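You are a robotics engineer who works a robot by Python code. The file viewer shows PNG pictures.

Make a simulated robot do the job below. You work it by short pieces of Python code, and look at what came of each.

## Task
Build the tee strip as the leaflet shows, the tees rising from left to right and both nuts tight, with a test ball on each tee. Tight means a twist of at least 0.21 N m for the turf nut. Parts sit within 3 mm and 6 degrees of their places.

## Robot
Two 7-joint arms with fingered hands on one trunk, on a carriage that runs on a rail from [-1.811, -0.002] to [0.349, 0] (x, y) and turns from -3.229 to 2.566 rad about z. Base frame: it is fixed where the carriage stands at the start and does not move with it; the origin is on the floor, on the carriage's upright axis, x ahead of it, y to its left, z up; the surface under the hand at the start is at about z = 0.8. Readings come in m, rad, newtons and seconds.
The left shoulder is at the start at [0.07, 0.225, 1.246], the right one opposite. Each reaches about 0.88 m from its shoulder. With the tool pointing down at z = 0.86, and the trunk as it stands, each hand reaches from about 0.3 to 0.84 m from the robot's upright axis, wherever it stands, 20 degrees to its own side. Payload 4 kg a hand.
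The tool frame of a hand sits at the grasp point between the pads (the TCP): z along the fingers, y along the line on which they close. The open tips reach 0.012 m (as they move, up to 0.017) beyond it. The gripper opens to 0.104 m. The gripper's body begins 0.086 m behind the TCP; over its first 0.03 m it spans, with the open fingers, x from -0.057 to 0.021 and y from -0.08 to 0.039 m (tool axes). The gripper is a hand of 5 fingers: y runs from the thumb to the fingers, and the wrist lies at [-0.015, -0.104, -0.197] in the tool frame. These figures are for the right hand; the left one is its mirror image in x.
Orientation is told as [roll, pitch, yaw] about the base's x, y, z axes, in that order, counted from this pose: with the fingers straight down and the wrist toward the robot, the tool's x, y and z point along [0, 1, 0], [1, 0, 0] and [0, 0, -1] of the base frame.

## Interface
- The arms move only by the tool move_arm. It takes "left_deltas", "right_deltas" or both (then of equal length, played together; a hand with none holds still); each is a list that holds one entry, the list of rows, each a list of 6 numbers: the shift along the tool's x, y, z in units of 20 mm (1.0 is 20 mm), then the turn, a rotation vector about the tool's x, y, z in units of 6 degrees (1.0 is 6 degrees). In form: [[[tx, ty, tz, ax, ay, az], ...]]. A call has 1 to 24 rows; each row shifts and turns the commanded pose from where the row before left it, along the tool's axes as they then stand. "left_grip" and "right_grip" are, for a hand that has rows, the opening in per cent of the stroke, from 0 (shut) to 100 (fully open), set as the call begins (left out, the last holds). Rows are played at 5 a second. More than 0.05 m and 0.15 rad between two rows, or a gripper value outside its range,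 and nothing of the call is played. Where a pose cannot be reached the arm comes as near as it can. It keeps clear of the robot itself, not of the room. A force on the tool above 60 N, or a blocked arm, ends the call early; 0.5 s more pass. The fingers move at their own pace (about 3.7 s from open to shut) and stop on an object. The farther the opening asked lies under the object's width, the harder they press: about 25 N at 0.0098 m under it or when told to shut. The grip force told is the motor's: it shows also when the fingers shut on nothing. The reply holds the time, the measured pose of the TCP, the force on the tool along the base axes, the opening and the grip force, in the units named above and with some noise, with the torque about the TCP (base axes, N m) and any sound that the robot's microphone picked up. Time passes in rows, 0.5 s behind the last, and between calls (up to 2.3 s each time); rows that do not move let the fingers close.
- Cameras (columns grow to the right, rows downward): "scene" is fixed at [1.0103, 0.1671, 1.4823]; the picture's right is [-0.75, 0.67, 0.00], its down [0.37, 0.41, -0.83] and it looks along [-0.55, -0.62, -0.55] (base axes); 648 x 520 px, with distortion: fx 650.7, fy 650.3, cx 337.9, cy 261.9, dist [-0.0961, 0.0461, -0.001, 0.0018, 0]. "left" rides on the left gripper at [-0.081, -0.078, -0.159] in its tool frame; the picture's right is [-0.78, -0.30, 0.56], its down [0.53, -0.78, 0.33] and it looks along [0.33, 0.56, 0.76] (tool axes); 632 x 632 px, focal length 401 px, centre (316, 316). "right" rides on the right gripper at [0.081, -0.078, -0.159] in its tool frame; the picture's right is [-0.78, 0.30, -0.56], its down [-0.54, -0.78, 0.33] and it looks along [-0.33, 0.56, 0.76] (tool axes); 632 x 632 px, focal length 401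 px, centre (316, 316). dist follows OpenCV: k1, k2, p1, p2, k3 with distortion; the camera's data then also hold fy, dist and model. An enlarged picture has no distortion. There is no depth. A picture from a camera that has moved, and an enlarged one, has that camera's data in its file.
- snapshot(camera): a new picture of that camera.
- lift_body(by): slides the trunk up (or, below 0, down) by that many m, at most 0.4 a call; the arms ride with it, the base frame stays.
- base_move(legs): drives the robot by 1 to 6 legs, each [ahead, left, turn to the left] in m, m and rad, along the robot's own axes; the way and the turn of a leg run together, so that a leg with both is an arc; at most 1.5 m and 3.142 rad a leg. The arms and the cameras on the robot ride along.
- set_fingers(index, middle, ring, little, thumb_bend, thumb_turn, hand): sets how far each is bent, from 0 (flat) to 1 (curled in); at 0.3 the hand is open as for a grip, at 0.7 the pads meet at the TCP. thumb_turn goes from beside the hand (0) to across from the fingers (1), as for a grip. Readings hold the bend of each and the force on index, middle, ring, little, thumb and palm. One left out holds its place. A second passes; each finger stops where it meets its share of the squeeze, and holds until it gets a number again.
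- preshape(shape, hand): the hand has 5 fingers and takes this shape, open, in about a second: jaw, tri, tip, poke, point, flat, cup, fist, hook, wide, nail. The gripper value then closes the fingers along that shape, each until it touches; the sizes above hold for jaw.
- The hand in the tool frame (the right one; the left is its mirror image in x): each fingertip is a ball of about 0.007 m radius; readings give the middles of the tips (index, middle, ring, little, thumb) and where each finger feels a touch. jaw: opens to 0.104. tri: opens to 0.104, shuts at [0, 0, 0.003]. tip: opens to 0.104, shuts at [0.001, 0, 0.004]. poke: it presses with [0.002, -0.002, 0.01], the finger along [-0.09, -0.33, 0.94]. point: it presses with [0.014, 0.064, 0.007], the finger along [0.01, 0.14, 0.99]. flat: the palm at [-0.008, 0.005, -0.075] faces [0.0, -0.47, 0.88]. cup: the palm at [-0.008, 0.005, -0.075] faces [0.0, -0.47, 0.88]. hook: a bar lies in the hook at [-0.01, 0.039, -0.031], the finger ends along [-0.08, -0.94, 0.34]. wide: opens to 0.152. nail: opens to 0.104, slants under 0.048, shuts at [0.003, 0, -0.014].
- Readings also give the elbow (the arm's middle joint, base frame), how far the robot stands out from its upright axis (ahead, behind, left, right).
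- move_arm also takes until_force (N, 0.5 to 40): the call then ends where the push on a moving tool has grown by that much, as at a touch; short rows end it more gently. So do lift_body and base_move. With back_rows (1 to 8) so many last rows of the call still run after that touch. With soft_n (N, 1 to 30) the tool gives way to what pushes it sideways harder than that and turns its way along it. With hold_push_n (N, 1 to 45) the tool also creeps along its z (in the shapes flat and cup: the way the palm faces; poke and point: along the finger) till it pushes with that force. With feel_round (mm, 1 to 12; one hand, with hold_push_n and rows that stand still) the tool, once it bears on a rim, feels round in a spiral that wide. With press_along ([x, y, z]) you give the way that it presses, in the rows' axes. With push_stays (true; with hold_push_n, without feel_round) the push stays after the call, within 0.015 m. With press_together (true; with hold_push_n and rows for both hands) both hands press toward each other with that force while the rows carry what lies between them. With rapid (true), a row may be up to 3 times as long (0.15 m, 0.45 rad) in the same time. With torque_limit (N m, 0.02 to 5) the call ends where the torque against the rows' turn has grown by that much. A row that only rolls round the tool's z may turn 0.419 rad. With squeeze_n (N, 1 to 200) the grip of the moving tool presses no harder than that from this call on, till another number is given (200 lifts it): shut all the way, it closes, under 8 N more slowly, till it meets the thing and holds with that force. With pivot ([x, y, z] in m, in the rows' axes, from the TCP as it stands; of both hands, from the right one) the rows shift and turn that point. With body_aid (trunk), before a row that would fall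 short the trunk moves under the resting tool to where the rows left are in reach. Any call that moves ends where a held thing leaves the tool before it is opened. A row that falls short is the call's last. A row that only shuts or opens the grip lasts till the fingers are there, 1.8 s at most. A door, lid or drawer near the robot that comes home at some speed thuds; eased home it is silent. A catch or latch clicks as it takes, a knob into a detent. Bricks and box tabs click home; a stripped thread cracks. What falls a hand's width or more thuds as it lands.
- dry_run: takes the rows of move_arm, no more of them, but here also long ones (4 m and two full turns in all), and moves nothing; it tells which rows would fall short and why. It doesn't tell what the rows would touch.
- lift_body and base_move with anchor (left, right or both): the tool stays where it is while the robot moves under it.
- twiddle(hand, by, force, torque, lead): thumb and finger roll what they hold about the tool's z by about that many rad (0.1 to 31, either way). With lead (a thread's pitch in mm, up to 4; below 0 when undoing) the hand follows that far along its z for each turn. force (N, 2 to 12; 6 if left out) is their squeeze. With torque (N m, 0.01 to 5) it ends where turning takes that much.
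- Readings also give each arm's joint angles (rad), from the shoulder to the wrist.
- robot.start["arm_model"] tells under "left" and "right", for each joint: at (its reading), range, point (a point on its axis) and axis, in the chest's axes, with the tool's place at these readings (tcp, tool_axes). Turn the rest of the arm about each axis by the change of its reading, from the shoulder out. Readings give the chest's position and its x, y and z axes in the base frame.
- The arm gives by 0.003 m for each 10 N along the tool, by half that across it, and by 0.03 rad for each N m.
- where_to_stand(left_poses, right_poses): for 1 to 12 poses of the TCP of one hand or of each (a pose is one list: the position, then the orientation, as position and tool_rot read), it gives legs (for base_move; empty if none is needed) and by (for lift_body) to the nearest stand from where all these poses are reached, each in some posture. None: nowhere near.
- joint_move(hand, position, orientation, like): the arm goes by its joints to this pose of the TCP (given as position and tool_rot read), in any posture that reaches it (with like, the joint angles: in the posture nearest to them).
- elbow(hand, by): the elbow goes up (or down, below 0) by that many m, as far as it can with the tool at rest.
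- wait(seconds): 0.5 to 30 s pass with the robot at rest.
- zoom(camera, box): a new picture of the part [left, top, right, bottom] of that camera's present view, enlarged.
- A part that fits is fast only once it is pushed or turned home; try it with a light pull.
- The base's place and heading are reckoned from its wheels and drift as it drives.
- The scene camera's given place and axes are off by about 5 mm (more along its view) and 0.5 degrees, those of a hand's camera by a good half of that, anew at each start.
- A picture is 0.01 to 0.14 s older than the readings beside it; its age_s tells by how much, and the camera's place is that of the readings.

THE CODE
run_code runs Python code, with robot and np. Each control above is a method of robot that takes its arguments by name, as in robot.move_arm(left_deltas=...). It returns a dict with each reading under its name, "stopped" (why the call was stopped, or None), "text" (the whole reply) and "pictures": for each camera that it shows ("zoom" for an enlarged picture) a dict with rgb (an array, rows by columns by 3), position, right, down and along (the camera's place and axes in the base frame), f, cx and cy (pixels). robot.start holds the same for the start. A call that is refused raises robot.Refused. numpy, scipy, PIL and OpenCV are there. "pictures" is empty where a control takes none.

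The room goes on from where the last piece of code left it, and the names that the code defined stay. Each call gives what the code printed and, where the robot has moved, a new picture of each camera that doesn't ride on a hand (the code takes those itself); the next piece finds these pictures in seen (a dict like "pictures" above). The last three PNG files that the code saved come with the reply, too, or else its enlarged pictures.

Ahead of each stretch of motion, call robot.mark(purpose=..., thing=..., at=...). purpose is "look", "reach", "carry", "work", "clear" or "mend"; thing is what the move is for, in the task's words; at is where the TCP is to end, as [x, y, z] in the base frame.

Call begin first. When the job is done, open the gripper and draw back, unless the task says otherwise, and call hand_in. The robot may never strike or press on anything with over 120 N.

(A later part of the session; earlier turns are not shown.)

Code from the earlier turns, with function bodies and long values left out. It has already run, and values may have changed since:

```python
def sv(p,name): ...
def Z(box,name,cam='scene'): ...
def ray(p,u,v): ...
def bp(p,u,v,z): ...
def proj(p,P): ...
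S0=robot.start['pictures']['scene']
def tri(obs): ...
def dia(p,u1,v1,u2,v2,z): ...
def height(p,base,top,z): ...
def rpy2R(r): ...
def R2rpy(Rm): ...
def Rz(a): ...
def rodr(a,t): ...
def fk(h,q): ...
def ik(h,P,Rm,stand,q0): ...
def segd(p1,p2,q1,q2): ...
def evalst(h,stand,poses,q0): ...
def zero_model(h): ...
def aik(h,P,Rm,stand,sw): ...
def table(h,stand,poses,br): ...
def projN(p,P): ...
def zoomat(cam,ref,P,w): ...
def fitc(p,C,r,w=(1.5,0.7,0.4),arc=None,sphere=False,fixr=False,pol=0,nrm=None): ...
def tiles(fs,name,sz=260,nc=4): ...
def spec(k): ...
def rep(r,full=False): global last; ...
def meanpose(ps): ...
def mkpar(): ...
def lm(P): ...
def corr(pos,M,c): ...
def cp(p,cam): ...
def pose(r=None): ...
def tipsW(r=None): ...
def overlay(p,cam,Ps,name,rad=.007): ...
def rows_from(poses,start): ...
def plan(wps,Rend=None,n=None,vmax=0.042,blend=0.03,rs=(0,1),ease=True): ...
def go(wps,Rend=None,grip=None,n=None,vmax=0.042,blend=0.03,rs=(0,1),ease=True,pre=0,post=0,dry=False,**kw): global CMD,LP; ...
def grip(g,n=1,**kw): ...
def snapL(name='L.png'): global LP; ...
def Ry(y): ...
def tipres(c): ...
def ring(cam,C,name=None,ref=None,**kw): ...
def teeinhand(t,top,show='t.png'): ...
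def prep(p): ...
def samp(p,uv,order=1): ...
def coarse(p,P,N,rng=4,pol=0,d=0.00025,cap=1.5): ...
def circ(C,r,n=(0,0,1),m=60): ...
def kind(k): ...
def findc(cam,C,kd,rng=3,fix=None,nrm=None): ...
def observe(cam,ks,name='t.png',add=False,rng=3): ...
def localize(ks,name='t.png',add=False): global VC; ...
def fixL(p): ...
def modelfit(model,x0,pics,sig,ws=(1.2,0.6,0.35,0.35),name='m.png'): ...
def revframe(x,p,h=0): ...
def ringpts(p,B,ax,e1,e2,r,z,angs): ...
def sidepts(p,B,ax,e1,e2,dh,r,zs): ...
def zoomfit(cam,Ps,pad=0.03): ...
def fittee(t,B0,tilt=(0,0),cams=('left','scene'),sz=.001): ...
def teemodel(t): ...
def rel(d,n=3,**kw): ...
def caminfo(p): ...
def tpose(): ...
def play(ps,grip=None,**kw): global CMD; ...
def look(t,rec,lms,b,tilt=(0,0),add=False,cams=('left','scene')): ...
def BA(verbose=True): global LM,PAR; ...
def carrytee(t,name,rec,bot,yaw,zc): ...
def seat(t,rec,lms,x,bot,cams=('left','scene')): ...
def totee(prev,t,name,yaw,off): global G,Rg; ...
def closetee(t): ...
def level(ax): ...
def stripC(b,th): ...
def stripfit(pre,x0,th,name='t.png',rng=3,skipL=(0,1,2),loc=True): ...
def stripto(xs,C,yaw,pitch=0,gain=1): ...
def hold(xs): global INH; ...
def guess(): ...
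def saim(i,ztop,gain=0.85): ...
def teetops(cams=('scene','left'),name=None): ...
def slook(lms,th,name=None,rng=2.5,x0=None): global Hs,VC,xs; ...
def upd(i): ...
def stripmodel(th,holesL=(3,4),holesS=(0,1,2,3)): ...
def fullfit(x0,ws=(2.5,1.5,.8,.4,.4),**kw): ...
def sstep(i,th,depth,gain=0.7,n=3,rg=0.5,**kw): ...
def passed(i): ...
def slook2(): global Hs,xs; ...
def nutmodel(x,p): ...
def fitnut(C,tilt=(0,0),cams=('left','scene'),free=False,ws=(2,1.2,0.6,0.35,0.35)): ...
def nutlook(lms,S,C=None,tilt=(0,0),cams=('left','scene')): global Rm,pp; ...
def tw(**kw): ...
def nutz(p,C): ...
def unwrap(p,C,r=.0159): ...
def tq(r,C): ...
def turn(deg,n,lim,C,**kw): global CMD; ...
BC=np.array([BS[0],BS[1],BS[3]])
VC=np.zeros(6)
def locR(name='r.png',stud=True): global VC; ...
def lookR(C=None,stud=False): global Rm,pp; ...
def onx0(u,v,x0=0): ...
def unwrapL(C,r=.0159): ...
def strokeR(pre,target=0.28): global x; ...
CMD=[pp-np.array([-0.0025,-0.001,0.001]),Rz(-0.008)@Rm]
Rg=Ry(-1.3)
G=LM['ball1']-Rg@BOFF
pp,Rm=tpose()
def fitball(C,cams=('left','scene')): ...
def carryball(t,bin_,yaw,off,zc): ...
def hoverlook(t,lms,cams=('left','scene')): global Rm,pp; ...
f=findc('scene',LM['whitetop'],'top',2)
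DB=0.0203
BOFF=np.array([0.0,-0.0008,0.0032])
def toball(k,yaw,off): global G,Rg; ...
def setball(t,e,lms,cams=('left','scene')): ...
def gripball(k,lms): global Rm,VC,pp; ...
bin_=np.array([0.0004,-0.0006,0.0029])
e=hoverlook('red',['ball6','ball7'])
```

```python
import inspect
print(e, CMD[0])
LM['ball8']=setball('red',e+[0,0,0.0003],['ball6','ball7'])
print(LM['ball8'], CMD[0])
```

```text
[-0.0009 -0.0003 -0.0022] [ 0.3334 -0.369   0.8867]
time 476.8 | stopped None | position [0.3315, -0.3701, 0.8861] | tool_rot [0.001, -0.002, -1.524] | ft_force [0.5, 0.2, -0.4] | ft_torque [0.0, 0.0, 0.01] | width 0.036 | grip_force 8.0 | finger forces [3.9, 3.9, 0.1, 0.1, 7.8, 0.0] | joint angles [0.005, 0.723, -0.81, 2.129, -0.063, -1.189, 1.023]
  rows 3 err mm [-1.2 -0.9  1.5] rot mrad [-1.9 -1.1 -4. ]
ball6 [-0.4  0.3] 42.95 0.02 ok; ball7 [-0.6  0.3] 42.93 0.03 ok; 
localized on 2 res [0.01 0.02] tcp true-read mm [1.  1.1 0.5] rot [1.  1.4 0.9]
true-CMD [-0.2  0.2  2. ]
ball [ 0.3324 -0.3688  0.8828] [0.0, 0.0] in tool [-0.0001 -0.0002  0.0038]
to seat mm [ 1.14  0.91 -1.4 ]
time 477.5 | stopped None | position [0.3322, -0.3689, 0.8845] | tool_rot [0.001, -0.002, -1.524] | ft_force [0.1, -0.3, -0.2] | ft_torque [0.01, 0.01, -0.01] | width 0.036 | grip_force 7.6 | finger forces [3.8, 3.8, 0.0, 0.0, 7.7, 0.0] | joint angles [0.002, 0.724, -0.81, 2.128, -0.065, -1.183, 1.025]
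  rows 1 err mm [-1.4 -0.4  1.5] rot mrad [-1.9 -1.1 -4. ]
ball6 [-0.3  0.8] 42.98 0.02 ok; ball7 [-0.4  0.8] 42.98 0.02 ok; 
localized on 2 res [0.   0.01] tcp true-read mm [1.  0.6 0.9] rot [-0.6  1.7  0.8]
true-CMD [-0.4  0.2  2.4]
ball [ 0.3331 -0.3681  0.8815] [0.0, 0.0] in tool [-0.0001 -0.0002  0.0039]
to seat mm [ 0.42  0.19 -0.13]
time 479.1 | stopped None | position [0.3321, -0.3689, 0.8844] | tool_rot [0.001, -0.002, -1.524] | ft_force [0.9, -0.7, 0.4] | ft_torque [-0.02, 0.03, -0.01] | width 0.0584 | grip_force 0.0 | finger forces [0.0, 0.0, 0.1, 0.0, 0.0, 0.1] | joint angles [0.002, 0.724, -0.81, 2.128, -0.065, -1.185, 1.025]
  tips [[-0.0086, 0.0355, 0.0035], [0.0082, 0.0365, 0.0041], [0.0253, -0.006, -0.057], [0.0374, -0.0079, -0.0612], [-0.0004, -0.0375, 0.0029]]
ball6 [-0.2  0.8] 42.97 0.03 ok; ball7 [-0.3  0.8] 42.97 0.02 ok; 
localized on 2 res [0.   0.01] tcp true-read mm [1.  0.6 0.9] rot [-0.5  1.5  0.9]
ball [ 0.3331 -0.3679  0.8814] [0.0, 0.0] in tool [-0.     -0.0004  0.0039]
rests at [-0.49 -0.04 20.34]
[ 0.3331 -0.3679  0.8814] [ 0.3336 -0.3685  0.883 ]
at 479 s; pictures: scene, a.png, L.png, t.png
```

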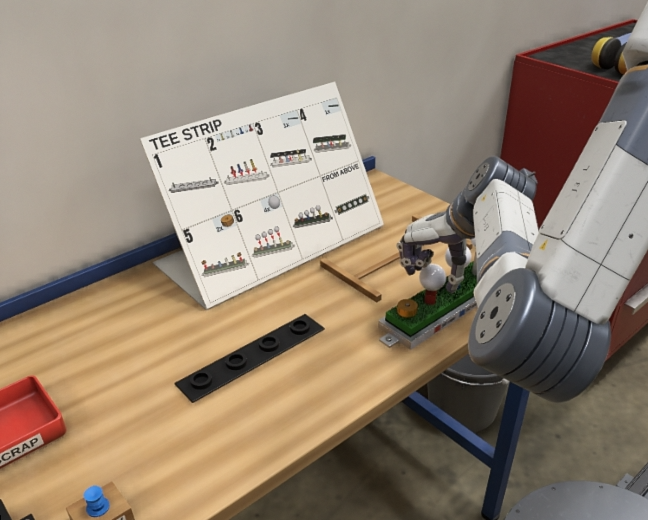

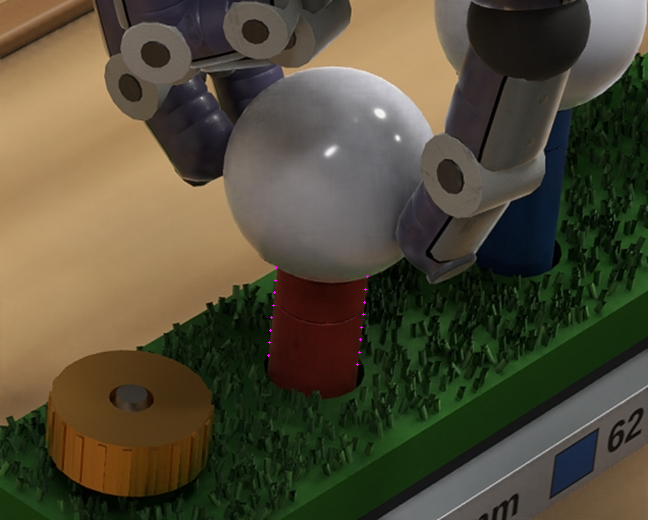

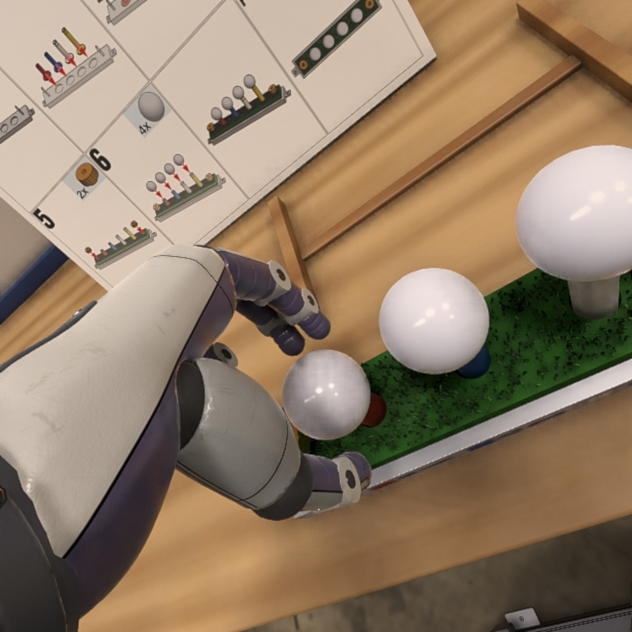

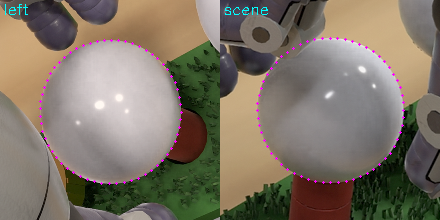

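```python
tgt=[0.50,-0.33,1.02]
robot.mark(purpose='clear',thing='test ball',at=tgt)
go([CMD[0]+[0,0,0.062],np.array(tgt)],grip=100,blend=0.028)
snapL()
sv(zoomat('scene',S0,BC+[0,0,.04],190),'a.png')
```

```text
time 482.0 | stopped None | position [0.4989, -0.3295, 1.0209] | tool_rot [0.0, -0.002, -1.522] | ft_force [0.5, -0.5, -0.3] | ft_torque [0.01, 0.02, 0.02] | width 0.0961 | grip_force 0.2 | finger forces [0.1, 0.1, 0.1, 0.0, 0.0, 0.0] | joint angles [-0.295, 1.752, -0.469, 2.424, 0.22, -0.738, 1.548]
  rows 12 err mm [-1.1  0.5  0.9] rot mrad [-2.  -0.1 -2. ]
at 482 s; pictures: scene, L.png, a.png
```

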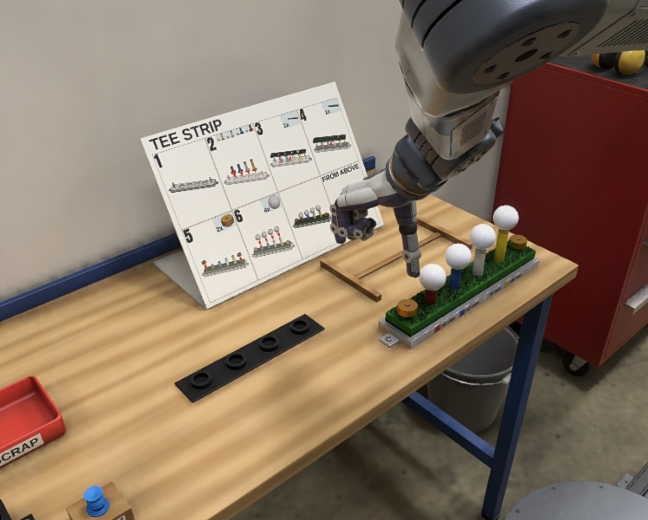

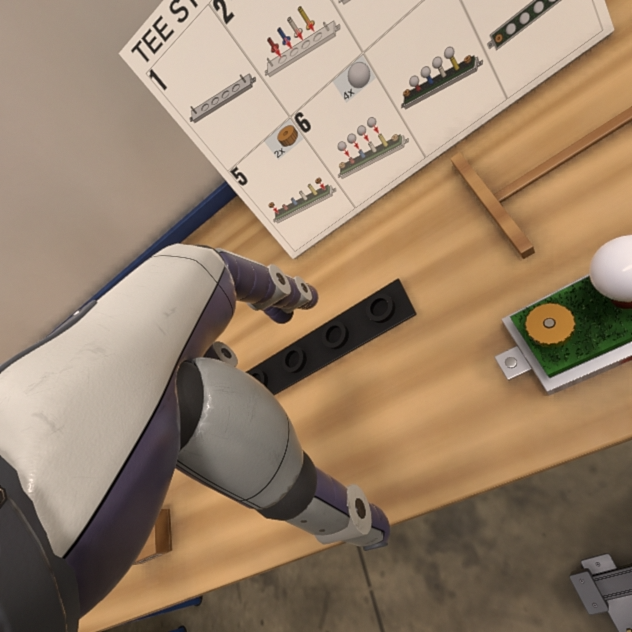

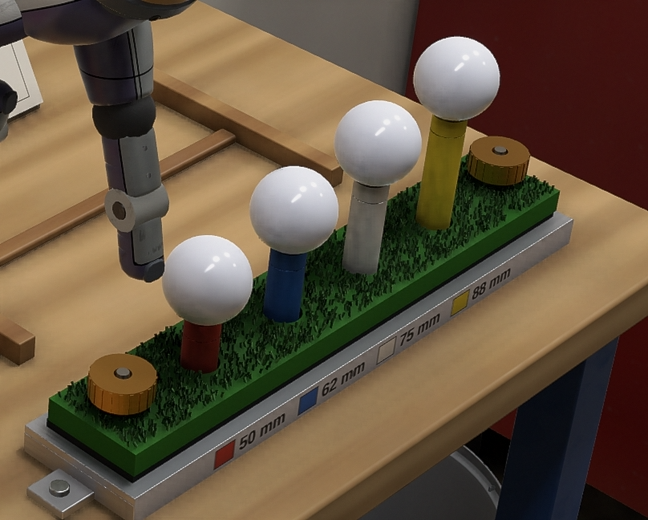

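```python
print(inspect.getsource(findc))
for n in ['ball5','ball6','ball7','ball8']:
    try:
        r=findc('scene',LM[n],'ball')
        print(n, LM[n].round(4), [x if np.size(x)<6 else '...' for x in (r if isinstance(r,(tuple,list)) else [r])])
    except Exception as ex: print(n,'err',ex)
```

```text
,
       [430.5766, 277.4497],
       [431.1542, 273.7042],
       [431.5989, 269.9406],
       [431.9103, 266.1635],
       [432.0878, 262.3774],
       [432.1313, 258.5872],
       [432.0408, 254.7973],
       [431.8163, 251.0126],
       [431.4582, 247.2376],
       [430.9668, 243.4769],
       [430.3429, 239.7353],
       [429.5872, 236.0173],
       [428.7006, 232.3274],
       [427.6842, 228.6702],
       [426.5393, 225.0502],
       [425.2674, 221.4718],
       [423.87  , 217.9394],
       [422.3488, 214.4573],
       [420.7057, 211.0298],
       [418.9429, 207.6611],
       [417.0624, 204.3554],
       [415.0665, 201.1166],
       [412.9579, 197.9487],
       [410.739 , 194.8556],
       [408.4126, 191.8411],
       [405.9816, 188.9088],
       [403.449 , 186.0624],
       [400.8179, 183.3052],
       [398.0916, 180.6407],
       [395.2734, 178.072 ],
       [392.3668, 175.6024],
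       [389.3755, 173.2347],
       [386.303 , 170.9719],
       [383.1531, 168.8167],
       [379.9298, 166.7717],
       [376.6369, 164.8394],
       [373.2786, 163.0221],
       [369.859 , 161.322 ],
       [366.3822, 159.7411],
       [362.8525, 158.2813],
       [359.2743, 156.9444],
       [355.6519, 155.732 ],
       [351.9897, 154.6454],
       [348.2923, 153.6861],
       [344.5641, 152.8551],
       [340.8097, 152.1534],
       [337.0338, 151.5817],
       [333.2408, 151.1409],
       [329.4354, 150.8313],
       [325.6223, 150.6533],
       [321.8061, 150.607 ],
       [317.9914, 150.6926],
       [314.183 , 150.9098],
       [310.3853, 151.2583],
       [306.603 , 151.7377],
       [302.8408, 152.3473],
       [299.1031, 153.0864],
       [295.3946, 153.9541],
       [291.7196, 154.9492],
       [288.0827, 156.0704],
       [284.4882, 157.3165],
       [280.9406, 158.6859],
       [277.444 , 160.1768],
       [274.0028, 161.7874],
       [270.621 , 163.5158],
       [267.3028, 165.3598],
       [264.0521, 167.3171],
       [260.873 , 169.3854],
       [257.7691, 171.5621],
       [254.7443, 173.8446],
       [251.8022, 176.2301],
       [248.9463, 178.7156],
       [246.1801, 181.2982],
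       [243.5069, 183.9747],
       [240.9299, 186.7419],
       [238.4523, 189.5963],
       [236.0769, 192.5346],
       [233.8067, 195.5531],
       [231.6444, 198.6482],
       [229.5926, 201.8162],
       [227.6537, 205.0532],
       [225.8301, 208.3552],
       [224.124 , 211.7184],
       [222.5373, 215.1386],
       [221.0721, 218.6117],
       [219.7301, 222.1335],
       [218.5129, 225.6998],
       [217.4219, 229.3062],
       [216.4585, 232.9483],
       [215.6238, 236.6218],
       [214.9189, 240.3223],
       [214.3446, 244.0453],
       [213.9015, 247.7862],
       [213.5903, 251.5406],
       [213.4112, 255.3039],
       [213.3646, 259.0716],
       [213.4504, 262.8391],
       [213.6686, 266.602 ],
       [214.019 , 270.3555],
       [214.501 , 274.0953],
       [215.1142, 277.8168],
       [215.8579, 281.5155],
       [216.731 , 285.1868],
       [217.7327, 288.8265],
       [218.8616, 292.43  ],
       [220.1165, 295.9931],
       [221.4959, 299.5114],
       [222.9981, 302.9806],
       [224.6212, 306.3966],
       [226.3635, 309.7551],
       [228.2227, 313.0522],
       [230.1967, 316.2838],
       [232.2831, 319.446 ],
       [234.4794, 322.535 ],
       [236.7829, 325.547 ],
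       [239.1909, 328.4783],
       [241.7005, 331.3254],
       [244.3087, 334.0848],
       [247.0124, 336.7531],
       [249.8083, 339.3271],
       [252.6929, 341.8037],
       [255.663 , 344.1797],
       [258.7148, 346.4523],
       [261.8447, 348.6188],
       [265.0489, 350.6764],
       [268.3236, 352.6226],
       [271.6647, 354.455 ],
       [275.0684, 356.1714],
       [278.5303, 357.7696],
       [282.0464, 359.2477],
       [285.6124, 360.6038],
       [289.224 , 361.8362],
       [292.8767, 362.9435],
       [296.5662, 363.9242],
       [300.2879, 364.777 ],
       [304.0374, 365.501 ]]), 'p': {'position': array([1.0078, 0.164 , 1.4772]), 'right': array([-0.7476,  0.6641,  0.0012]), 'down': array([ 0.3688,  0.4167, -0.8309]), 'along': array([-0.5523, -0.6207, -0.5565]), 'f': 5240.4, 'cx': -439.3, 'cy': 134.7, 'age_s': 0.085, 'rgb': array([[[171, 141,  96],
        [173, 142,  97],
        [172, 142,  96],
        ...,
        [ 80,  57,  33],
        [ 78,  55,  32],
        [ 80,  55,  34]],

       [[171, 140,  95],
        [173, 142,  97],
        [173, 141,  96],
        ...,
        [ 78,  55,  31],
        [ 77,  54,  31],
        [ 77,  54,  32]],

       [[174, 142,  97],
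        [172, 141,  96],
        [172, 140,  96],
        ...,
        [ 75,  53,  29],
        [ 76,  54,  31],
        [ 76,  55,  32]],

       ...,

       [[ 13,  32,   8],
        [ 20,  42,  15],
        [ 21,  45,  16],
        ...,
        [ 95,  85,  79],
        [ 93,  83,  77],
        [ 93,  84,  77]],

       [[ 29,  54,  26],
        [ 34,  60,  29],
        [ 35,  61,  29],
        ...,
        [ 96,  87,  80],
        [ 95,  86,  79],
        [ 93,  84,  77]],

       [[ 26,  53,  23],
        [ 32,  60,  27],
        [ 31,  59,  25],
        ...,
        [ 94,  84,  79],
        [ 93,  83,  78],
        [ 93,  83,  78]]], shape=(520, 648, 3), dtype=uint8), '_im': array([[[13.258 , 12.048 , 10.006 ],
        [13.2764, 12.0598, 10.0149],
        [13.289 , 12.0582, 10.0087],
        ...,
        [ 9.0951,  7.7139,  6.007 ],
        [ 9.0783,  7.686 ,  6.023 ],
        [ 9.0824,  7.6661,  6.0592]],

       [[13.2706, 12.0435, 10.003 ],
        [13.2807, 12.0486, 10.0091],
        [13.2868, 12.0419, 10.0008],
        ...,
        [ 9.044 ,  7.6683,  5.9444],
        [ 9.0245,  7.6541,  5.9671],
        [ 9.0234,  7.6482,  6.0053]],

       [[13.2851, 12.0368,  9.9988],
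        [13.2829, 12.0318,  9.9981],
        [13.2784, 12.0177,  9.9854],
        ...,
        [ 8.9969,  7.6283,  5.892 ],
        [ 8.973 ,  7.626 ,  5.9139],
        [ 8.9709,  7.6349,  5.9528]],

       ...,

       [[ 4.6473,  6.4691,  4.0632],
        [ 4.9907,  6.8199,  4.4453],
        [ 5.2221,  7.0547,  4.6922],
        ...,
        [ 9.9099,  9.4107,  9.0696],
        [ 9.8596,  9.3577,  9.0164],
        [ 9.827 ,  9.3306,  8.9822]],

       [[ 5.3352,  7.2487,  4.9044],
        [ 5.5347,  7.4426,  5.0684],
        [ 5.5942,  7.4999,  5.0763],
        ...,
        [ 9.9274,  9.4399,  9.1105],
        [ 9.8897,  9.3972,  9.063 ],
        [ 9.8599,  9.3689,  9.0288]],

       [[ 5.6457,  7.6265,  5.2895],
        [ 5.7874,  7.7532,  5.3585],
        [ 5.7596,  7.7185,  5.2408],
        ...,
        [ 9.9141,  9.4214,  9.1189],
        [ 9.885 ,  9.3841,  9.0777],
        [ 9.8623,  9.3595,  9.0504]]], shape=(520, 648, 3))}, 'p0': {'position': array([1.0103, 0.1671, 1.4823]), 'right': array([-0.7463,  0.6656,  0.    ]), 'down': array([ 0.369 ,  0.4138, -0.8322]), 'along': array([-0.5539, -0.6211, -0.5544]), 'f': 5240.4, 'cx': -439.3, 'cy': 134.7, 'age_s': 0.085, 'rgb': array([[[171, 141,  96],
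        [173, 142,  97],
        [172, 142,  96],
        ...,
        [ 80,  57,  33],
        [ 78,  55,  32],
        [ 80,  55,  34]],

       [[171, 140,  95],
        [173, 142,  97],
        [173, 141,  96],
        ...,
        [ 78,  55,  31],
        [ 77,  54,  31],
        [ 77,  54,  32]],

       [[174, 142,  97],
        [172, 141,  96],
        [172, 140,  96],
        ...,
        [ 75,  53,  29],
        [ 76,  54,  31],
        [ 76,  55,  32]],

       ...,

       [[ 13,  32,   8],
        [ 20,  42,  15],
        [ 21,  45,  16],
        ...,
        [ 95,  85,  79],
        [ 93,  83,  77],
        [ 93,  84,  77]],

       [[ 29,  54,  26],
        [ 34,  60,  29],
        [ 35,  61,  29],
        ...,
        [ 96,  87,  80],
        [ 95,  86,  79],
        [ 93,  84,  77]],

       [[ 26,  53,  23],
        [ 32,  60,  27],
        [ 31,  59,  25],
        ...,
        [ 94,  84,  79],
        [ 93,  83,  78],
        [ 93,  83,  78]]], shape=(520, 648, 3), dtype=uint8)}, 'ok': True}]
at 485 s; pictures: 1452_zoom.png, 1453_zoom.png, 1454_zoom.png
```

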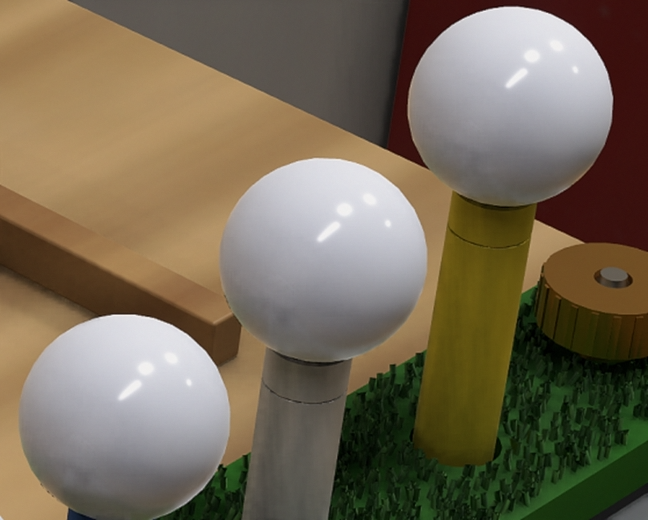

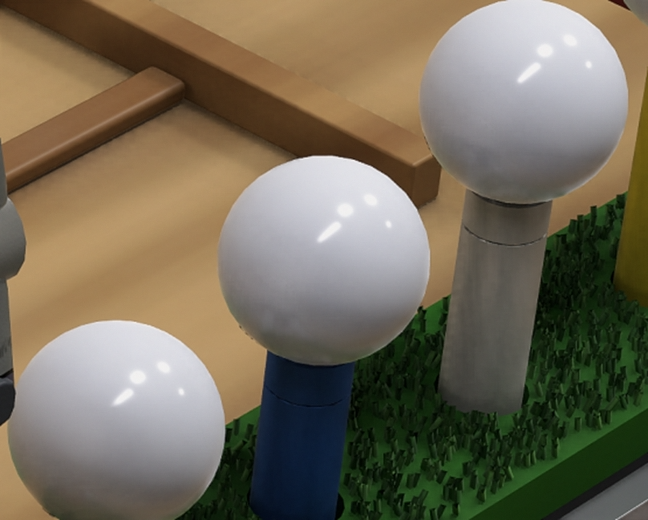

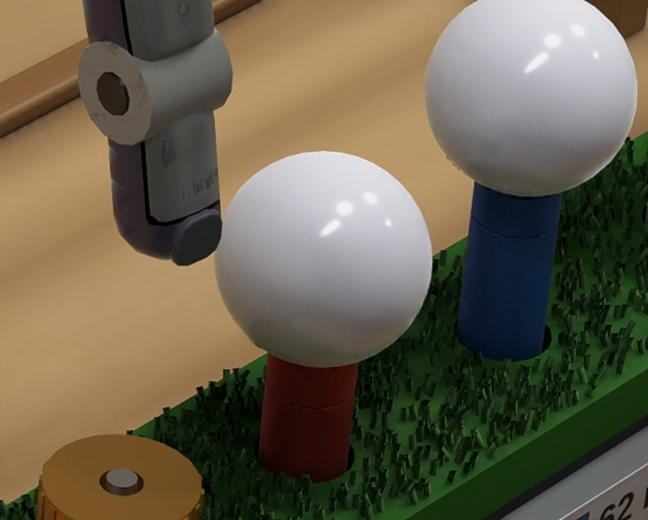

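Request:
hand_in()

```text
Handed in.
```

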